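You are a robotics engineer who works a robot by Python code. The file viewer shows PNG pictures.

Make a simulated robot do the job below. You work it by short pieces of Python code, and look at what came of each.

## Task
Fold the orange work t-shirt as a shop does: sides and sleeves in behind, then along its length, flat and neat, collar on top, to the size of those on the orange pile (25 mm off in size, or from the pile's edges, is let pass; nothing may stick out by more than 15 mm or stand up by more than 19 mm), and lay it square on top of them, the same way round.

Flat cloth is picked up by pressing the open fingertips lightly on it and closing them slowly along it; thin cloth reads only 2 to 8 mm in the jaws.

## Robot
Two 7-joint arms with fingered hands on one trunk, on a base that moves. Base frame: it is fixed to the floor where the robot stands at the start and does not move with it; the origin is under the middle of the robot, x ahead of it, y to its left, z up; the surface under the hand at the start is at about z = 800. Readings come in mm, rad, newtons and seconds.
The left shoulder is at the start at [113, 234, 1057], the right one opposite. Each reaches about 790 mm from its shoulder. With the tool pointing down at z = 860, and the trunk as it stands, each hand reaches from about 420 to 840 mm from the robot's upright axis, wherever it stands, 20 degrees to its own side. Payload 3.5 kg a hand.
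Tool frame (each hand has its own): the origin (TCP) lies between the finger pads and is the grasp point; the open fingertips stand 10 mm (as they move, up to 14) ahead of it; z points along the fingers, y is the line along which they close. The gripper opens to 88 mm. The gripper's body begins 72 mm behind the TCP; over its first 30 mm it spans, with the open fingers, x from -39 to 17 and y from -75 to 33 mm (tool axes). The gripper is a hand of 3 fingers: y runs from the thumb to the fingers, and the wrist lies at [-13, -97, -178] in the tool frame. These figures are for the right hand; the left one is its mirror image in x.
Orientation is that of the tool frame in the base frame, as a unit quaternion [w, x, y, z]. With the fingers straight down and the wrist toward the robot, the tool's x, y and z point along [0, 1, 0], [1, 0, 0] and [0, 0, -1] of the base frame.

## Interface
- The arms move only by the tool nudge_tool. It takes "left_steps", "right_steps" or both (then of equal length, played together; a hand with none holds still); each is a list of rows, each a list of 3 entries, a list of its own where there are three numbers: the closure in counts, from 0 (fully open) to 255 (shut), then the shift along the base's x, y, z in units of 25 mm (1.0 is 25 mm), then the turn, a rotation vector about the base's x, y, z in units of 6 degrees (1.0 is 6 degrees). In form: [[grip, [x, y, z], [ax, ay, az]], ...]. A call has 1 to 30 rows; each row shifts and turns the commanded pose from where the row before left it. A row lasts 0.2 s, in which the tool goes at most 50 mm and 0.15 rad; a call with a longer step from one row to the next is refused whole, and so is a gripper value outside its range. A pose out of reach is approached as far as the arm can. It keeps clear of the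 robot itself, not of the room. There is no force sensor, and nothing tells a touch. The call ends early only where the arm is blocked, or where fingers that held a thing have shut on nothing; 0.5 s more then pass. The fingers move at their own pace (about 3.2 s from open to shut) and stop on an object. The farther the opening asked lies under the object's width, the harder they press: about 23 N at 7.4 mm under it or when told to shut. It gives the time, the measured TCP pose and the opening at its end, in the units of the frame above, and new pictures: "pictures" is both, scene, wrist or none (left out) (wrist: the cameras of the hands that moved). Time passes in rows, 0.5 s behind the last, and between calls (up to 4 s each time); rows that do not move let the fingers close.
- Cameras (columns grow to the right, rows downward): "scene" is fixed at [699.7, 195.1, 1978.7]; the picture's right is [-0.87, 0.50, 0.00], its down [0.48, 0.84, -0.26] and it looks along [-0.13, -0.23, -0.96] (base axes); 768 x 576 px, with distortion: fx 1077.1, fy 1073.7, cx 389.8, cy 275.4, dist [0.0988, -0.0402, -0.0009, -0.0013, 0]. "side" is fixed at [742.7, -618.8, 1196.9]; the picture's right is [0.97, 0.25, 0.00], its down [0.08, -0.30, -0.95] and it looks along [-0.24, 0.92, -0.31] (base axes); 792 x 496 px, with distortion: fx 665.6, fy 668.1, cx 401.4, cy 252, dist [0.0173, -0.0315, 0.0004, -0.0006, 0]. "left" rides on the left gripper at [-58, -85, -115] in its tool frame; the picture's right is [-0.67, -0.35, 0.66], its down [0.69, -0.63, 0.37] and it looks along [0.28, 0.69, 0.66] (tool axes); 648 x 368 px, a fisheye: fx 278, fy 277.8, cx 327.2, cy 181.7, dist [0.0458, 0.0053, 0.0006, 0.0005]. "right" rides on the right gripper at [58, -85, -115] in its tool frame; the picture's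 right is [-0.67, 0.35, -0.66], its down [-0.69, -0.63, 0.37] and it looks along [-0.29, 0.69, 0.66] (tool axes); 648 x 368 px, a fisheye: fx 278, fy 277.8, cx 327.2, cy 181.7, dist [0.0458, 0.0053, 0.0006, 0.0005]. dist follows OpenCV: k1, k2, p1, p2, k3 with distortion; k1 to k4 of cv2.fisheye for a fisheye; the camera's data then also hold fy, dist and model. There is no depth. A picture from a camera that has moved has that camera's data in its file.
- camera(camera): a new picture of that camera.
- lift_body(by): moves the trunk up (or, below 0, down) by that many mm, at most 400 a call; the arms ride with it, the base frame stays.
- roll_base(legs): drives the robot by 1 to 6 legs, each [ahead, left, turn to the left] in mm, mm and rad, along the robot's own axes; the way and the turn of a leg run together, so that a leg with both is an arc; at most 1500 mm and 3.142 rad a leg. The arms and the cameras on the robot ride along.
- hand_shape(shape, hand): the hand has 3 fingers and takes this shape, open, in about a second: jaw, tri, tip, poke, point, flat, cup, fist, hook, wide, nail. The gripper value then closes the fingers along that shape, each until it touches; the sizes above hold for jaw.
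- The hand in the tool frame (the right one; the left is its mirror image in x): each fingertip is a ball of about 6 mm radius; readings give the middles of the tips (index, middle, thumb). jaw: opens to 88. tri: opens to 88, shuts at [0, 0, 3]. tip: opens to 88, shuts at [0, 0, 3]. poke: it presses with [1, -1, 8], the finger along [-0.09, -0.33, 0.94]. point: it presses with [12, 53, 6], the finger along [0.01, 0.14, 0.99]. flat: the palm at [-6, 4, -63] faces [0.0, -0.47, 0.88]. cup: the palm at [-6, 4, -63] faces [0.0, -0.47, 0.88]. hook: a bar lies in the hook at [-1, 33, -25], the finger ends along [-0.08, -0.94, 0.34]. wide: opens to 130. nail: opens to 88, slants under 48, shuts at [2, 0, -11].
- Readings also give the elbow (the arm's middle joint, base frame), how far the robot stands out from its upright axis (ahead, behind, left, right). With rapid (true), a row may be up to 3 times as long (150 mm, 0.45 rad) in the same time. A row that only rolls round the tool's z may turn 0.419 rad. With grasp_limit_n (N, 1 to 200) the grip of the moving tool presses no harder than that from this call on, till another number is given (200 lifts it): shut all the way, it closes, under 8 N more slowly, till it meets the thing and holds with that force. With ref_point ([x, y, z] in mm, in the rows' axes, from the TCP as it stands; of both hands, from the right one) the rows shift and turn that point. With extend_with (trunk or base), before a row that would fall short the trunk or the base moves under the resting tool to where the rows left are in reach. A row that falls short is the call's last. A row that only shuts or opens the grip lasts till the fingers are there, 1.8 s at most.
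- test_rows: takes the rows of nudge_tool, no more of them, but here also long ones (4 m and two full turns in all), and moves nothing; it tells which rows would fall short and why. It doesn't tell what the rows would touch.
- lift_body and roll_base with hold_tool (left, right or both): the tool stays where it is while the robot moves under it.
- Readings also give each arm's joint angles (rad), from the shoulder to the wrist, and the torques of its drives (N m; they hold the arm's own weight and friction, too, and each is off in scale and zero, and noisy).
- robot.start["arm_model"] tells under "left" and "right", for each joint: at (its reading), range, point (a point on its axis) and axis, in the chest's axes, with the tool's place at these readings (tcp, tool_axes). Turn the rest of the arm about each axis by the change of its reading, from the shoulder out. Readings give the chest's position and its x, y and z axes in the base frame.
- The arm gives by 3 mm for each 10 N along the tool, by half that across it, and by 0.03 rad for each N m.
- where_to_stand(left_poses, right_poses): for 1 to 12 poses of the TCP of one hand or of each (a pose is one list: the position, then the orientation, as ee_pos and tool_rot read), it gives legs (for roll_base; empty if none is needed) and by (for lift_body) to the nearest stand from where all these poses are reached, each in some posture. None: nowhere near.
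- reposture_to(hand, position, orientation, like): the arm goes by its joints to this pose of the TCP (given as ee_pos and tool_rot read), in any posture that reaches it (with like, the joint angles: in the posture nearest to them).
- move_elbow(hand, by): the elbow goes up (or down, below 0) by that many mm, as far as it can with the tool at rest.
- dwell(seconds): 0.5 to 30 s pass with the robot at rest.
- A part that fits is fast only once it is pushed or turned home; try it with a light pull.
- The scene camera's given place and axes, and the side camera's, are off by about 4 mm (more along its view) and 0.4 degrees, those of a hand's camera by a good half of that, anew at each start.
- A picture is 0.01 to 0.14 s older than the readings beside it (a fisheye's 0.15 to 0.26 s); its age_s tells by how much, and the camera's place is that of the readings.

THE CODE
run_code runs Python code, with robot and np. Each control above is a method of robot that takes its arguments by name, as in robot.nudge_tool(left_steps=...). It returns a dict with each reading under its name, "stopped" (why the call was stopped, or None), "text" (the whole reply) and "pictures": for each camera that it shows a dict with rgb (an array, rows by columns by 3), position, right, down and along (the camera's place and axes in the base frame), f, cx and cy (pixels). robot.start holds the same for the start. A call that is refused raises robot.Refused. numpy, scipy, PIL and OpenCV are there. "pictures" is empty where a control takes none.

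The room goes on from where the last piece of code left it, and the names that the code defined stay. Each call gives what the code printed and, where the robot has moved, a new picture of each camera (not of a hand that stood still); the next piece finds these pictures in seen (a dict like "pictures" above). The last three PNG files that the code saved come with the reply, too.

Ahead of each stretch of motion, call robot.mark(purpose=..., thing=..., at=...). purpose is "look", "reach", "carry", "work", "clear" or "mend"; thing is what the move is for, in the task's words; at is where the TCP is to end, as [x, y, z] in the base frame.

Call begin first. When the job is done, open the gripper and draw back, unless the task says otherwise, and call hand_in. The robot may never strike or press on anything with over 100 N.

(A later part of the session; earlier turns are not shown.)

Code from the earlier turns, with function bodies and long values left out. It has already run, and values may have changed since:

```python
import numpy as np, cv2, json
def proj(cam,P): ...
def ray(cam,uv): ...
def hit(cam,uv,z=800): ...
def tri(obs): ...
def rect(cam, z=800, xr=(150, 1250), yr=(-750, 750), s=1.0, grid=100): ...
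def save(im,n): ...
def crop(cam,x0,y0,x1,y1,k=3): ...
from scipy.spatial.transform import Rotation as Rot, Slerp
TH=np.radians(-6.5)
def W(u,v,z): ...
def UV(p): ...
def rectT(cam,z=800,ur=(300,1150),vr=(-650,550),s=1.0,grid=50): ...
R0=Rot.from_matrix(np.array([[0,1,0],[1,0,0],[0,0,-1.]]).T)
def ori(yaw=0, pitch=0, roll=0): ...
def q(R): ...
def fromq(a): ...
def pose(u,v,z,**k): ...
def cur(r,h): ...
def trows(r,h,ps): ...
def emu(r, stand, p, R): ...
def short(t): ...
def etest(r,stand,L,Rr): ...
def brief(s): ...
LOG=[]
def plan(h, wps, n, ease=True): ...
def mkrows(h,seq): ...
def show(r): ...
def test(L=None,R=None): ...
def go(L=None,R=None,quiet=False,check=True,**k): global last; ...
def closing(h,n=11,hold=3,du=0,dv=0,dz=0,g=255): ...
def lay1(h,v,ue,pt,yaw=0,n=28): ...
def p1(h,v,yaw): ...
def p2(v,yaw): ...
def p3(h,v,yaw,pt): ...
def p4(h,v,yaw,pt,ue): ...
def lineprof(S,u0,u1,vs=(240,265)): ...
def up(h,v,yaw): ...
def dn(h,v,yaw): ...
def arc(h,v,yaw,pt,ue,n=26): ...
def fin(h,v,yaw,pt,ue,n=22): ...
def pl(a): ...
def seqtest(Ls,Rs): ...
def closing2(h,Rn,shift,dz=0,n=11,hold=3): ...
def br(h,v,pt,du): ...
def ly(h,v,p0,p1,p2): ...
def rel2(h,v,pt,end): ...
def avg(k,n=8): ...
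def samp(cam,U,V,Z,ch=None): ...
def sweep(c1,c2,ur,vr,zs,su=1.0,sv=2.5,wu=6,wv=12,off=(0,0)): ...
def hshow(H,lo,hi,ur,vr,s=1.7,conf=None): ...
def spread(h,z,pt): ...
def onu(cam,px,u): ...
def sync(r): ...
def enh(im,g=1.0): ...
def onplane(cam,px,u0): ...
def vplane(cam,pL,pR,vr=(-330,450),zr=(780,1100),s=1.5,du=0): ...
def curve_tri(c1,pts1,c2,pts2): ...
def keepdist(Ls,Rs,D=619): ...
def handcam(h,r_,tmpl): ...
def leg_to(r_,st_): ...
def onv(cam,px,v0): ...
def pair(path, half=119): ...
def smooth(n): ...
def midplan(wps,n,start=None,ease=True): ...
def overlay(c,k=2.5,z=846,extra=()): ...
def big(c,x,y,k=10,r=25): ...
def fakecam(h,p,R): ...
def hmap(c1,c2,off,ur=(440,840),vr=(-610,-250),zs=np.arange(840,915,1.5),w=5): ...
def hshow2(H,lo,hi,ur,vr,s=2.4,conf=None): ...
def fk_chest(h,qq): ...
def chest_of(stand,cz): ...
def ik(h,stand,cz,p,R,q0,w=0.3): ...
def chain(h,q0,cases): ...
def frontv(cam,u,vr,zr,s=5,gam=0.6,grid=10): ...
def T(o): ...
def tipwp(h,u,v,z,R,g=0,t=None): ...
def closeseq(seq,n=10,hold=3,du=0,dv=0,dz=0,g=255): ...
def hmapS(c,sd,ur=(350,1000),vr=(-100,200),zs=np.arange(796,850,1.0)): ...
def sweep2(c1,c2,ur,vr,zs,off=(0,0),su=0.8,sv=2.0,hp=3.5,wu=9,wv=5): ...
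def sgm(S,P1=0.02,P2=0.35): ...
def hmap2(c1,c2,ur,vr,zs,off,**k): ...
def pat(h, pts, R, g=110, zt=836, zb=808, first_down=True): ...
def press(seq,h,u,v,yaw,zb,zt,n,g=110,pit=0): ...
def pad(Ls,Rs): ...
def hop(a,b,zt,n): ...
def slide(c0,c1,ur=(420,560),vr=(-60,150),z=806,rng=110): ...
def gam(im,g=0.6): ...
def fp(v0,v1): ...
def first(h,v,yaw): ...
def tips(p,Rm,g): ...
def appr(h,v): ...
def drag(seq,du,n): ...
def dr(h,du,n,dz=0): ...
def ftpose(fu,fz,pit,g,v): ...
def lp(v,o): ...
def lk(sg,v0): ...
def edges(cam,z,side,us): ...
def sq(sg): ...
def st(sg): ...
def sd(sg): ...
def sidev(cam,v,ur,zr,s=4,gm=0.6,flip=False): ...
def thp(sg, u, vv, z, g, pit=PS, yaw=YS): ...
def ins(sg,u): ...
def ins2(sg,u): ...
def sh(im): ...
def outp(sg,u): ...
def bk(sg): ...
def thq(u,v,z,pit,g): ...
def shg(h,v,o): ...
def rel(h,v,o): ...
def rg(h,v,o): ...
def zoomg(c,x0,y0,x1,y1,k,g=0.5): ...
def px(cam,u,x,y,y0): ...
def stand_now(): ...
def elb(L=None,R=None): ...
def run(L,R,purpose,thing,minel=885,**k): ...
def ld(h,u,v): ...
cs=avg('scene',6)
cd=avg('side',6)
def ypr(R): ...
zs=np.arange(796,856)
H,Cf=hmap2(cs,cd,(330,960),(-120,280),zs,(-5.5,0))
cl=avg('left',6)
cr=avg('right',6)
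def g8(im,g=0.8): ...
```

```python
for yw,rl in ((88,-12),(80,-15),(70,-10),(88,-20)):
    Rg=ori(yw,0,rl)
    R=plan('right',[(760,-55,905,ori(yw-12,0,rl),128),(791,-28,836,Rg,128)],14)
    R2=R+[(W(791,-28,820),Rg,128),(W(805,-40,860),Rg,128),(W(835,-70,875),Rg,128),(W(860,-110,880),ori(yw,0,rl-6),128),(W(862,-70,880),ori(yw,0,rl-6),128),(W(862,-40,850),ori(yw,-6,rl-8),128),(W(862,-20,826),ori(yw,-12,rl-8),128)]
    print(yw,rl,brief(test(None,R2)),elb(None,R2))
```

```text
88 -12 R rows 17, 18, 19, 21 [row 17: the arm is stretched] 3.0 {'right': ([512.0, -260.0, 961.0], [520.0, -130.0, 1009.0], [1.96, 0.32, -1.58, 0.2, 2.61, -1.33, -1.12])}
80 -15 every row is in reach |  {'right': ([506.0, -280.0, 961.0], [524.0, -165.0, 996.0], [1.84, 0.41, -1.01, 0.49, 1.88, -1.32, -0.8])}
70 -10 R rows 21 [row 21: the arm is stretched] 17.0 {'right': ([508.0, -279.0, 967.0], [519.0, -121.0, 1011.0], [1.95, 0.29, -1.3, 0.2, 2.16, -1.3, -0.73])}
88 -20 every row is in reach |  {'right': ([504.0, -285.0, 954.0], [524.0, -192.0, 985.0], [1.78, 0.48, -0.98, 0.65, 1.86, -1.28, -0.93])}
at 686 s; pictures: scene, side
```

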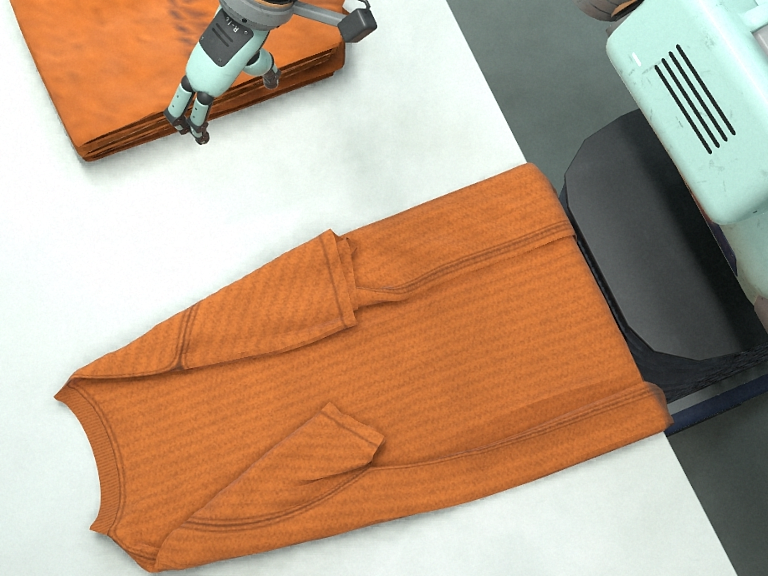

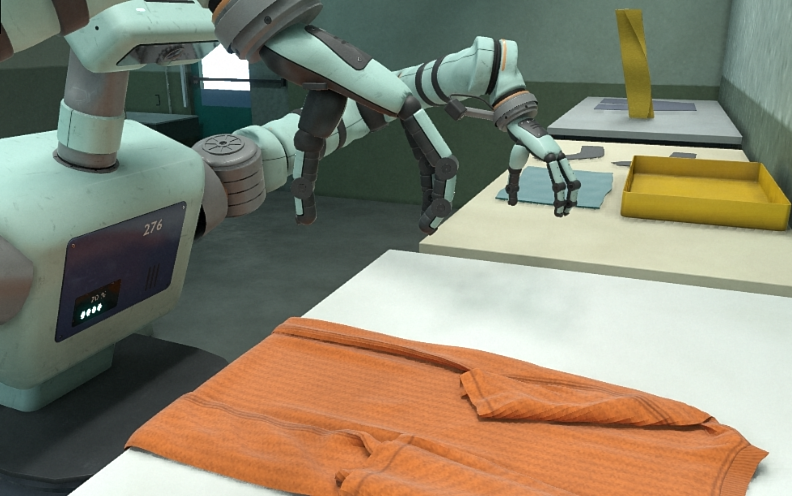

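```python
Rg=ori(78,0,-15)
R=plan('right',[(760,-55,905,ori(68,0,-15),128),(790,-28,840,Rg,128),(790,-28,821,Rg,128)],16)
r=run(None,R,'reach','orange work t-shirt, right shoulder and sleeve')
cs=avg('scene',3); cl=avg('left',3); cr=avg('right',3)
save(zoomg(cl,380,0,600,90,5,0.8),'a.png'); save(zoomg(cr,120,100,420,368,3.5,0.8),'b.png')
```

```text
left uvz [660.1 371.3 975.3] err [0.1 1.3 0.3] rot [-0.1 -0.5  0.1] w 66.9 tips [[-4.8, 38.6, 4.4], [8.3, 39.4, 4.1], [-0.1, -40.0, 1.7]] 
   q [1.754, 1.698, -1.052, 1.798, 2.166, -1.349, 0.536] tq [12.66, 2.01, 4.07, -0.97, 0.08, 0.16, 0.05]
right uvz [791.  -27.1 821.6] err [1.  0.9 0.6] rot [-0.1  0.3 -0.1] w 43.7 tips [[5.3, 28.5, 3.4], [-8.9, 27.7, 3.2], [0.1, -29.1, 2.3]] 
   q [1.627, 0.742, -0.953, 1.159, 1.923, -1.26, -0.424] tq [17.15, 4.55, 5.19, 0.23, 0.03, 0.24, -0.01]
t 690.0 stopped None chest [162.6, 30.6, 999.5] base [86.8, 40.0, -0.117]
elbows [ 324.  552. 1084.] [ 501. -280.  964.] pred [[506.0, -283.0, 962.0]]
at 690 s; pictures: scene, right, side, a.png, b.png
```

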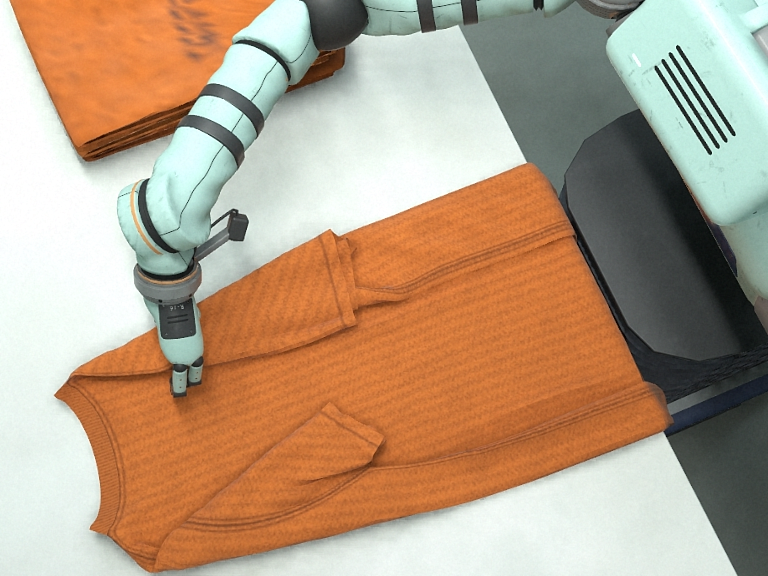

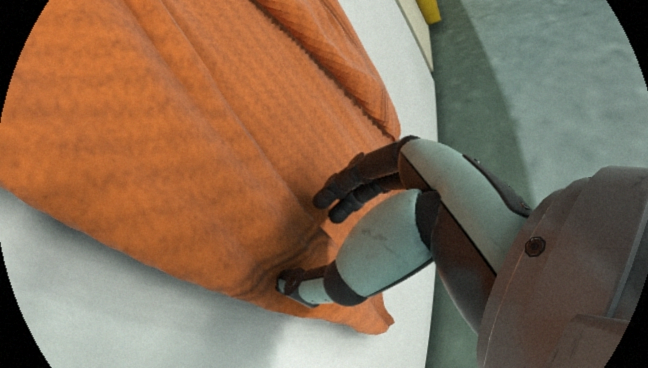

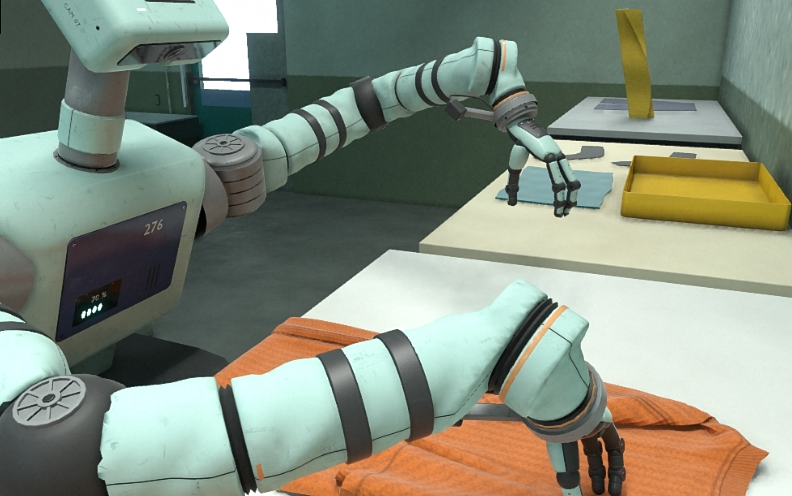

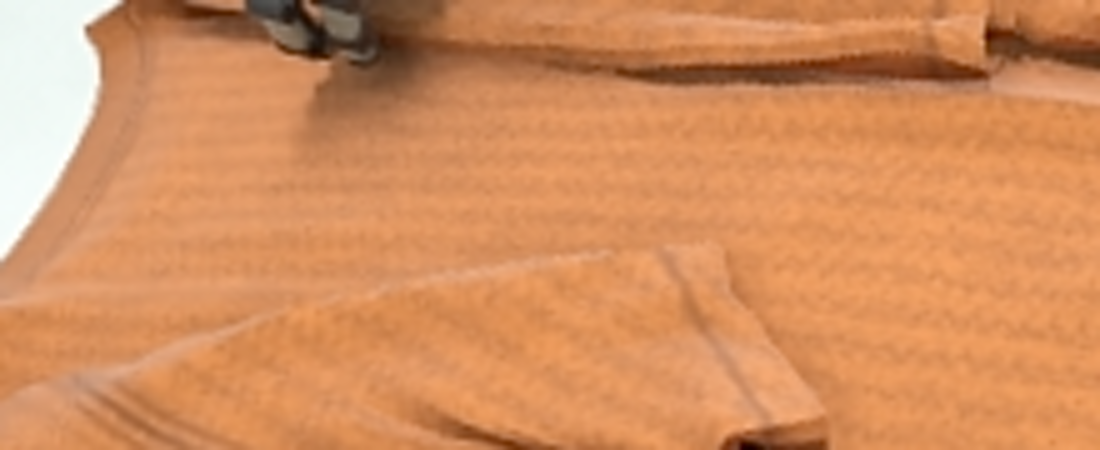

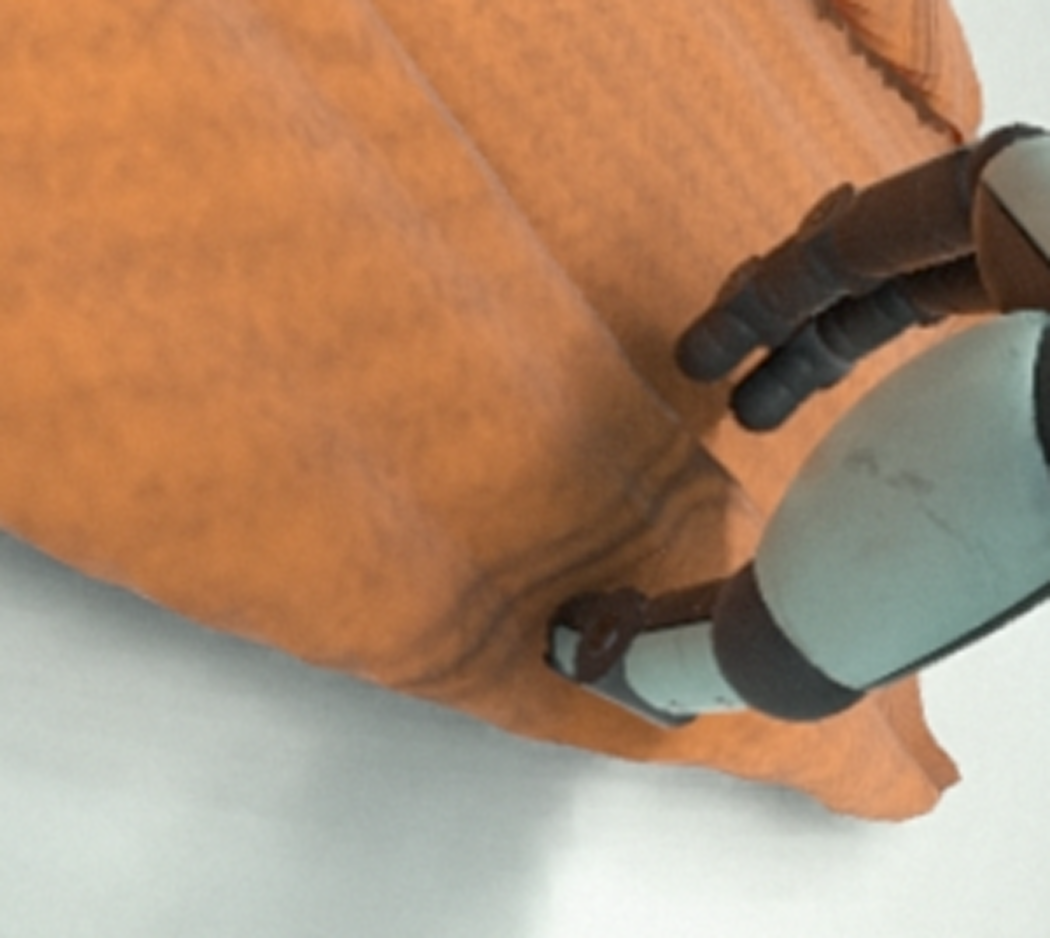

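```python
R=closing('right',9,2,du=-1,dv=-4,dz=-1.5)
robot.mark(purpose='reach',thing='orange work t-shirt, right shoulder and sleeve',at=R[-1][0].tolist())
r=go(None,R)
R=plan('right',[(794,-36,845,Rg,255),(812,-48,872,Rg,255)],7)
r=run(None,R,'work','orange work t-shirt, right side fold at the shoulder')
cs=avg('scene',3); cl=avg('left',3); cr=avg('right',3)
save(rectT(cs,808,(520,1000),(-200,280),2,50),'a.png'); save(zoomg(cr,0,0,480,368,2.5,0.8),'b.png')
```

```text
left uvz [660.1 371.3 975.4] err [0.1 1.3 0.4] rot [-0.1 -0.5  0.1] w 66.9 tips [[-4.8, 38.6, 4.4], [8.3, 39.4, 4.1], [-0.1, -40.0, 1.7]] 
   q [1.754, 1.698, -1.052, 1.798, 2.166, -1.349, 0.536] tq [12.52, 2.2, 4.18, -1.3, 0.05, 0.23, 0.06]
right uvz [790.1 -30.6 819.8] err [1.1 1.4 0.3] rot [-0.1  0.3 -0.1] w 0.0 tips [[6.2, 4.5, 4.2], [-9.6, 3.5, 2.8], [-1.4, 0.4, 0.5]] 
   q [1.62, 0.75, -0.951, 1.169, 1.922, -1.257, -0.428] tq [16.54, 4.77, 4.99, 0.42, 0.05, 0.23, -0.02]
t 693.2 stopped None chest [162.5, 30.6, 999.5] base [86.8, 40.0, -0.117]
left uvz [660.1 371.3 975.3] err [0.1 1.3 0.3] rot [-0.1 -0.5  0.1] w 66.9 tips [[-4.8, 38.6, 4.4], [8.3, 39.4, 4.1], [-0.1, -40.0, 1.7]] 
   q [1.756, 1.7, -1.052, 1.798, 2.166, -1.349, 0.536] tq [12.36, 2.44, 3.88, -1.07, 0.11, 0.21, 0.08]
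right uvz [812.8 -46.6 872.5] err [0.8 1.4 0.5] rot [-0.1  0.3 -0.1] w 0.0 tips [[6.4, -0.3, 2.9], [-10.1, 1.9, 4.2], [-1.8, 0.2, -0.5]] 
   q [1.728, 0.726, -0.908, 0.993, 2.032, -1.395, -0.485] tq [16.96, 5.22, 4.45, 0.69, -0.04, 0.38, 0.12]
t 695.3 stopped None chest [162.7, 30.6, 999.5] base [86.8, 40.0, -0.117]
elbows [ 324.  552. 1084.] [ 508. -267.  993.] pred [[512.0, -271.0, 990.0]]
at 696 s; pictures: scene, right, side, a.png, b.png
```

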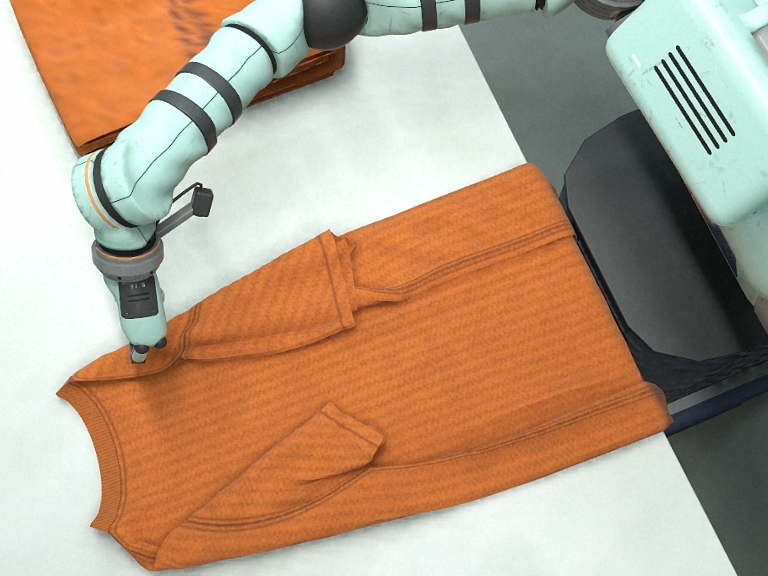

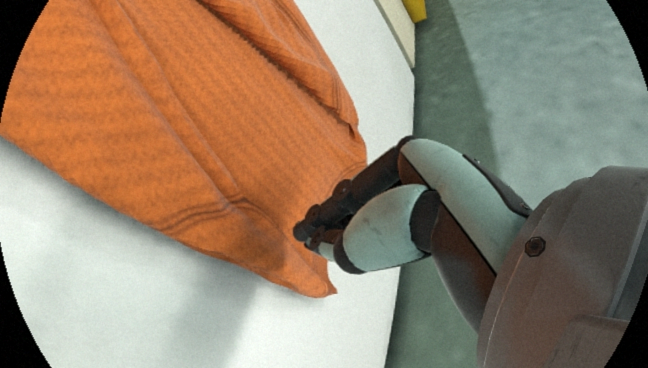

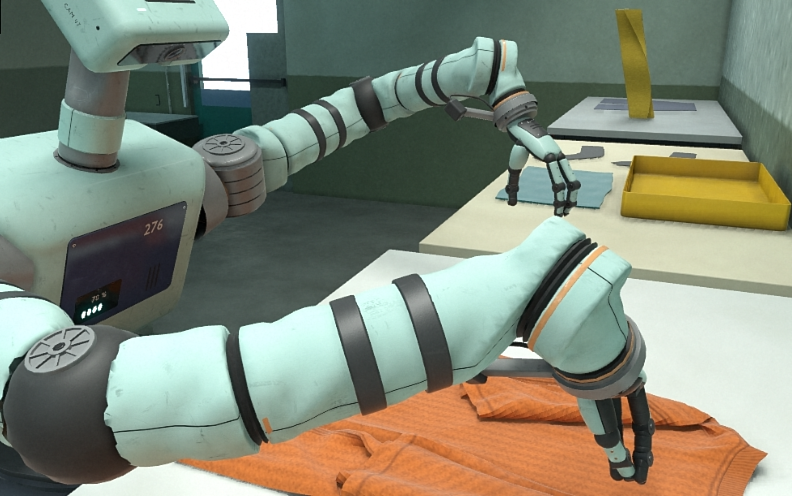

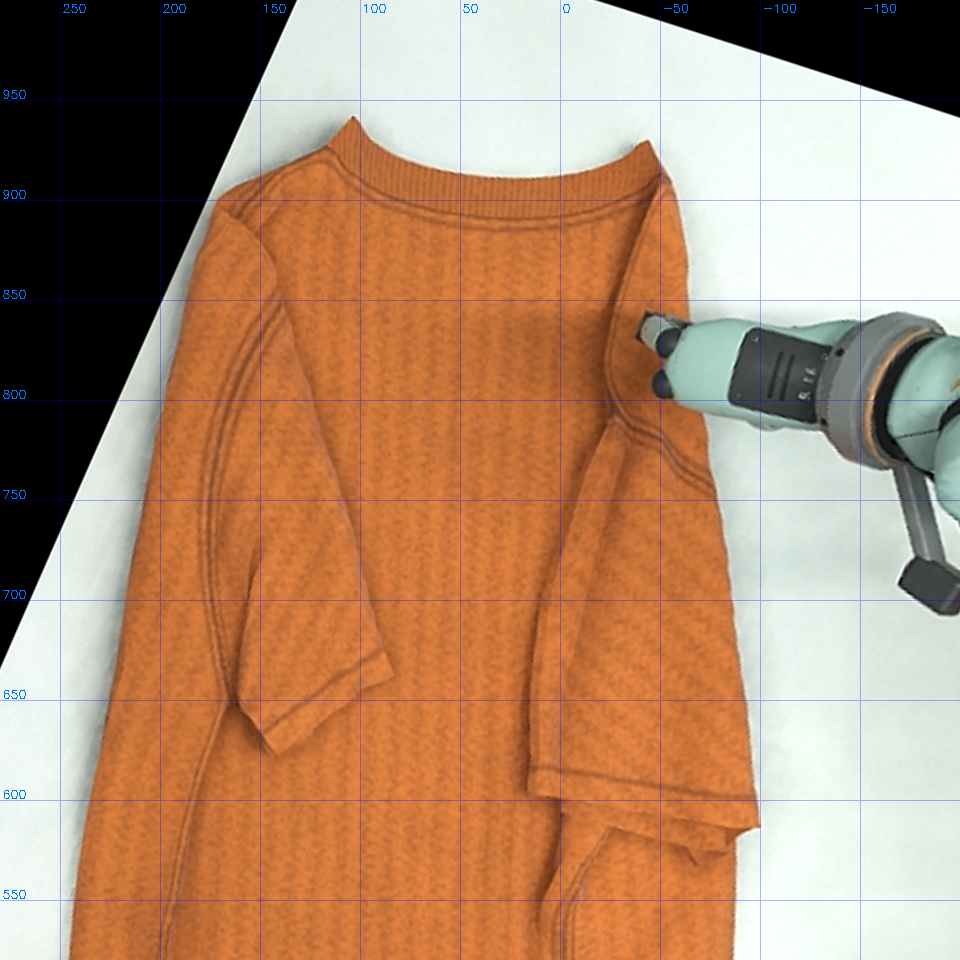

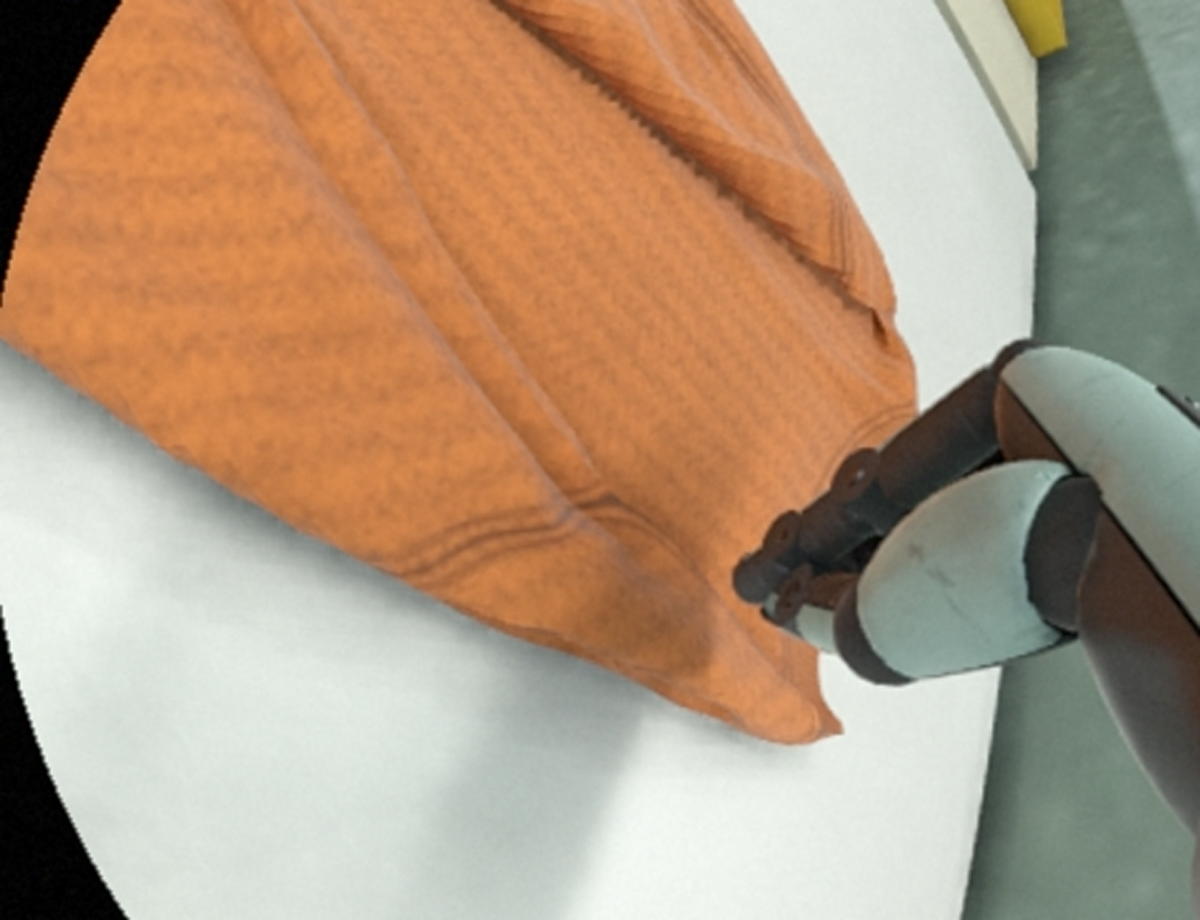

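```python
cl=avg('left',8); cs=avg('scene',6); cr=avg('right',6); cd=avg('side',4)
save(zoomg(cl,380,0,620,60,6,0.7),'a.png')
ur=(700,940); vr=(-100,40)
H,Cf=hmap2(cs,cr,ur,vr,np.arange(796,840),(-4.5,0),wu=6,wv=4)
save(np.hstack([hshow2(H,802,835,ur,vr,4),rectT(cs,815,ur,vr,4,20),rectT(cr,815,ur,vr,4,20)]),'b.png')
```

```text
at 696 s; pictures: a.png, b.png
```

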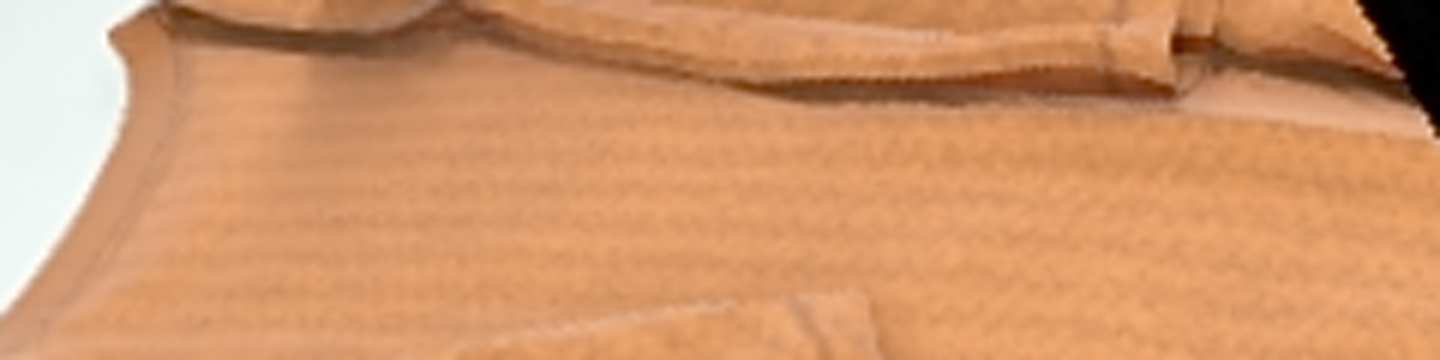

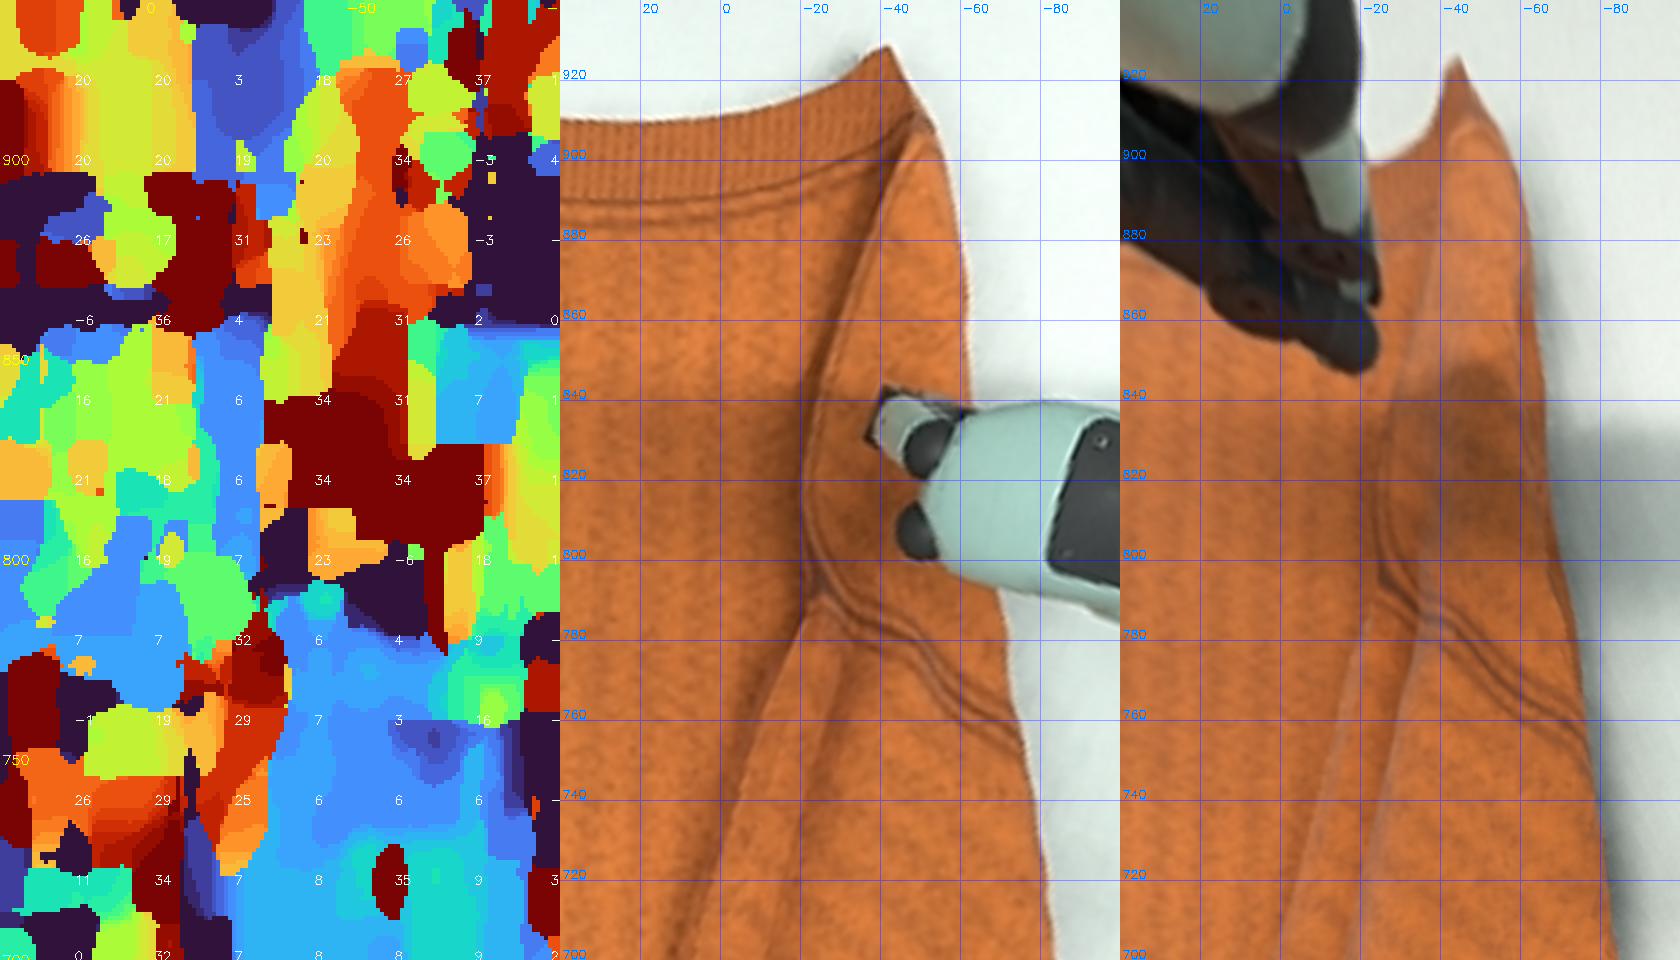

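```python
save(np.vstack([sidev(cl,-22,(720,920),(790,840),6,0.7),sidev(cl,-32,(720,920),(790,840),6,0.7)]),'a.png')
def tq(u,v,z,yaw,pit,g,roll=0):
    # pose with the thumb-tip centre at (u,v,z)
    Rm=ori(yaw,pit,roll); yt=-50+43*min(g,245)/255
    p=UV(W(u,v,z)-Rm.apply([0,yt,2])); return (p[0],p[1],p[2],Rm,g)
for yw in (-50,-60,-70):
    ks=[tq(800,110,900,-45,25,110),tq(818,5,822,yw,35,130),tq(815,-8,810,yw,35,130),tq(822,-38,811,yw,35,130),tq(822,-38,822,yw,30,255),tq(850,-100,870,yw+10,30,255),tq(868,-70,880,yw+15,30,255),tq(868,-30,820,yw+15,30,255)]
    L=plan('left',ks,30)
    print(yw,brief(test(L,None)),elb(L,None))
```

```text
-50 every row is in reach |  {'left': ([514.0, 324.0, 925.0], [520.0, 261.0, 942.0], [1.68, 0.36, -1.08, 0.84, 1.0, -0.5, 0.58])}
-60 every row is in reach |  {'left': ([510.0, 303.0, 905.0], [519.0, 254.0, 943.0], [1.69, 0.34, -1.02, 0.7, 1.62, -0.47, -0.16])}
-70 L rows 23, 24 [row 23: the arm is stretched] 19.0 {'left': ([513.0, 273.0, 913.0], [517.0, 216.0, 969.0], [1.84, 0.25, -1.43, 0.34, 2.84, -0.62, -0.99])}
at 696 s; pictures: scene, side, a.png
```

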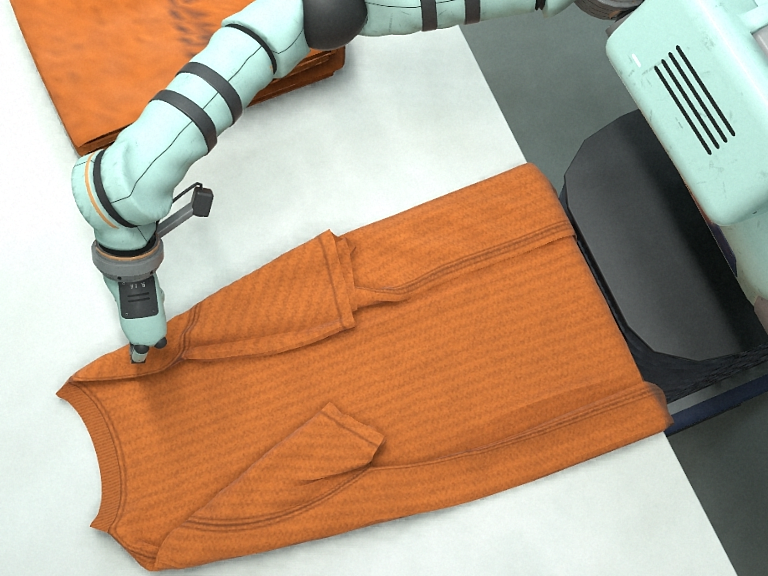

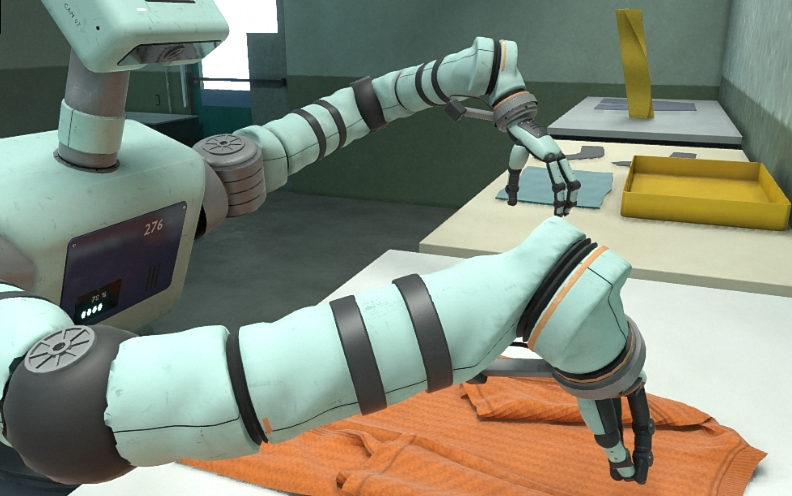

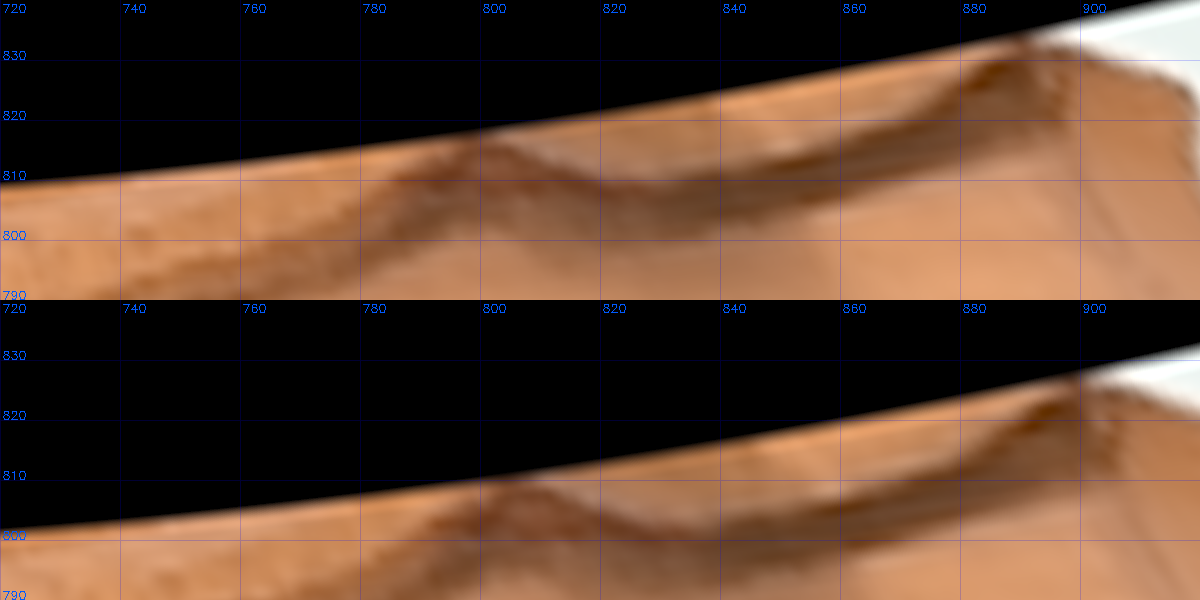

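```python
L=plan('left',[tq(745,130,890,-48,22,110),tq(786,12,826,-60,35,130),tq(790,-4,811,-60,35,130)],18)
R=plan('right',[(760,-120,925,ori(55,0,-8),200),(665,-165,960,ori(35,0,0),130)],11)
L,R=pad(L,R)
r=run(L,R,'mend','orange work t-shirt, right shoulder and sleeve')
cs=avg('scene',3); cl=avg('left',3); cr=avg('right',3)
save(zoomg(cl,200,80,560,368,3.4,0.7),'a.png'); save(zoomg(cr,60,20,360,260,4,0.7),'b.png')
```

```text
left uvz [801.8 -22.3 829.4] err [0.8 0.6 0.7] rot [-0.1  0.1 -0.2] w 44.2 tips [[-4.9, 28.3, 3.7], [9.4, 27.7, 2.9], [0.7, -28.7, 2.6]] 
   q [1.501, 0.539, -0.902, 1.134, 1.822, -0.545, -0.417] tq [22.7, 2.43, 3.76, 2.07, 0.29, 0.29, 0.09]
right uvz [ 666.2 -163.7  960.5] err [1.2 1.3 0.5] rot [0.2 0.3 0.1] w 41.6 tips [[4.7, 26.6, 3.0], [-9.9, 27.1, 2.5], [0.2, -27.4, 2.8]] 
   q [1.765, 1.433, -0.993, 1.843, 2.073, -1.405, 0.679] tq [11.32, 4.23, 5.86, -2.03, -0.16, 0.25, 0.04]
t 700.2 stopped None chest [162.6, 28.9, 999.6] base [86.8, 39.9, -0.117]
elbows [501. 330. 908.] [ 391. -423. 1067.] pred [[506.0, 331.0, 904.0], [394.0, -425.0, 1064.0]]
at 700 s; pictures: scene, right, left, side, a.png, b.png
```

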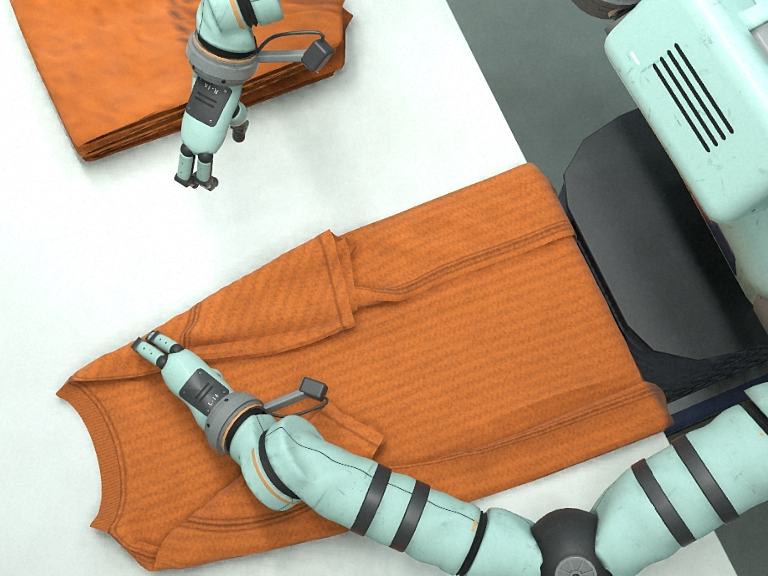

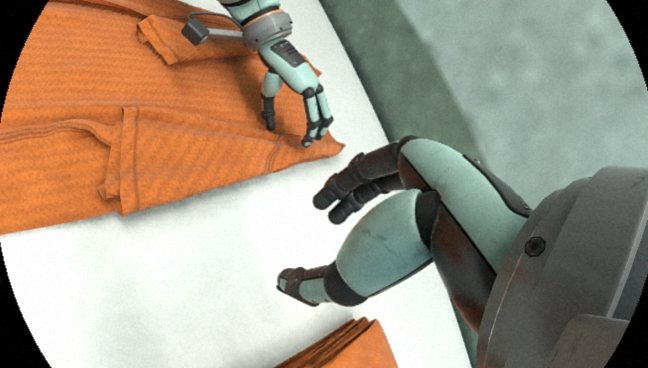

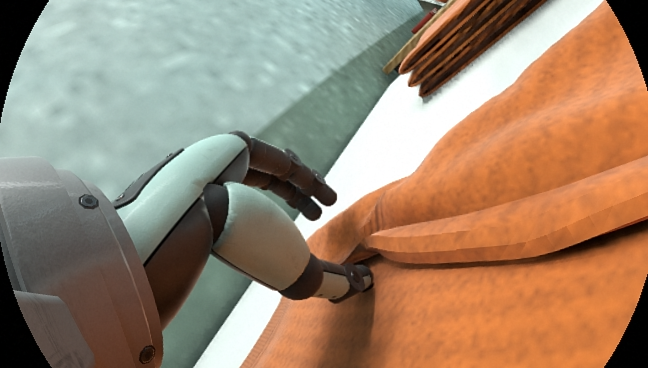

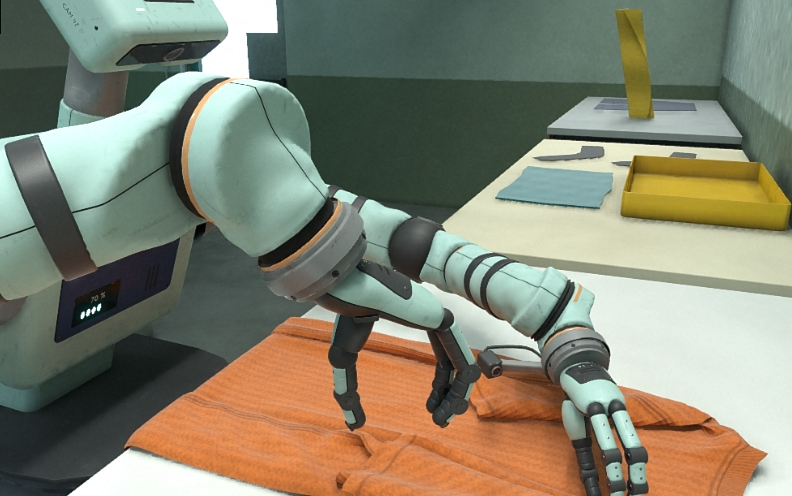

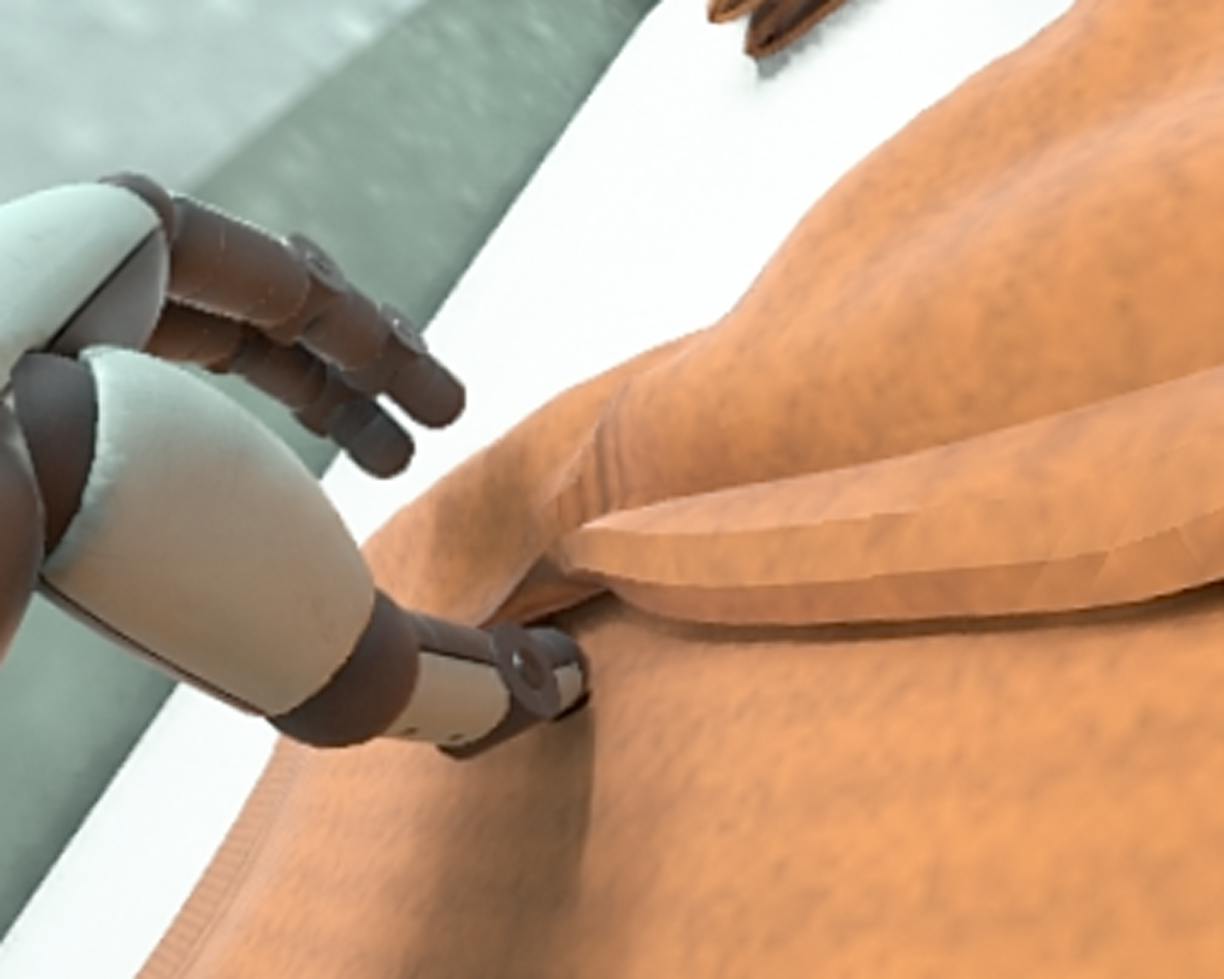

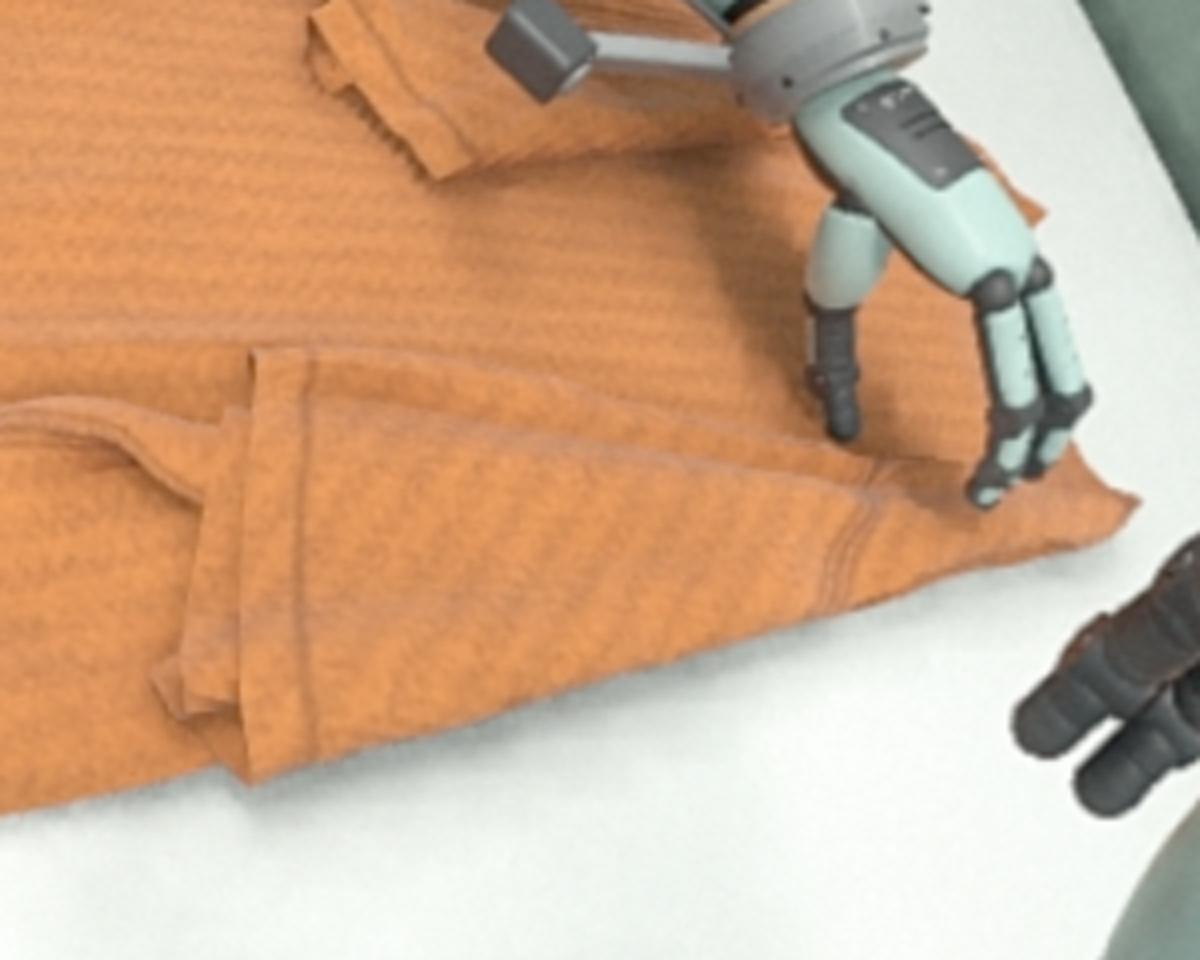

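```python
L=plan('left',[tq(794,-18,809.5,-60,36,130),tq(799,-32,810,-60,38,150)],7)
r=run(L,None,'mend','orange work t-shirt, right shoulder and sleeve')
cs=avg('scene',3); cl=avg('left',3); cr=avg('right',3)
save(zoomg(cl,200,120,500,340,4,0.7),'a.png'); save(zoomg(cr,200,60,360,190,7,0.7),'b.png')
```

```text
left uvz [809.2 -48.  827.3] err [ 1.1 -0.2  0.5] rot [-0.2  0.   0. ] w 36.3 tips [[-4.5, 23.1, 3.0], [9.2, 24.6, 3.0], [-0.7, -24.8, 2.3]] 
   q [1.496, 0.44, -0.848, 1.035, 1.843, -0.513, -0.539] tq [22.26, 1.39, 3.37, 2.54, 0.34, 0.29, 0.03]
right uvz [ 666.1 -163.9  960.6] err [1.1 1.1 0.6] rot [0.2 0.4 0.1] w 41.6 tips [[4.7, 26.6, 3.0], [-9.9, 27.1, 2.5], [0.2, -27.4, 2.8]] 
   q [1.765, 1.433, -0.991, 1.845, 2.073, -1.403, 0.679] tq [11.44, 3.62, 5.75, -1.94, -0.2, 0.25, -0.01]
t 702.1 stopped None chest [162.6, 28.7, 999.6] base [86.8, 40.0, -0.117]
elbows [501. 303. 898.] [ 391. -423. 1067.] pred [[507.0, 305.0, 897.0]]
at 702 s; pictures: scene, left, side, a.png, b.png
```

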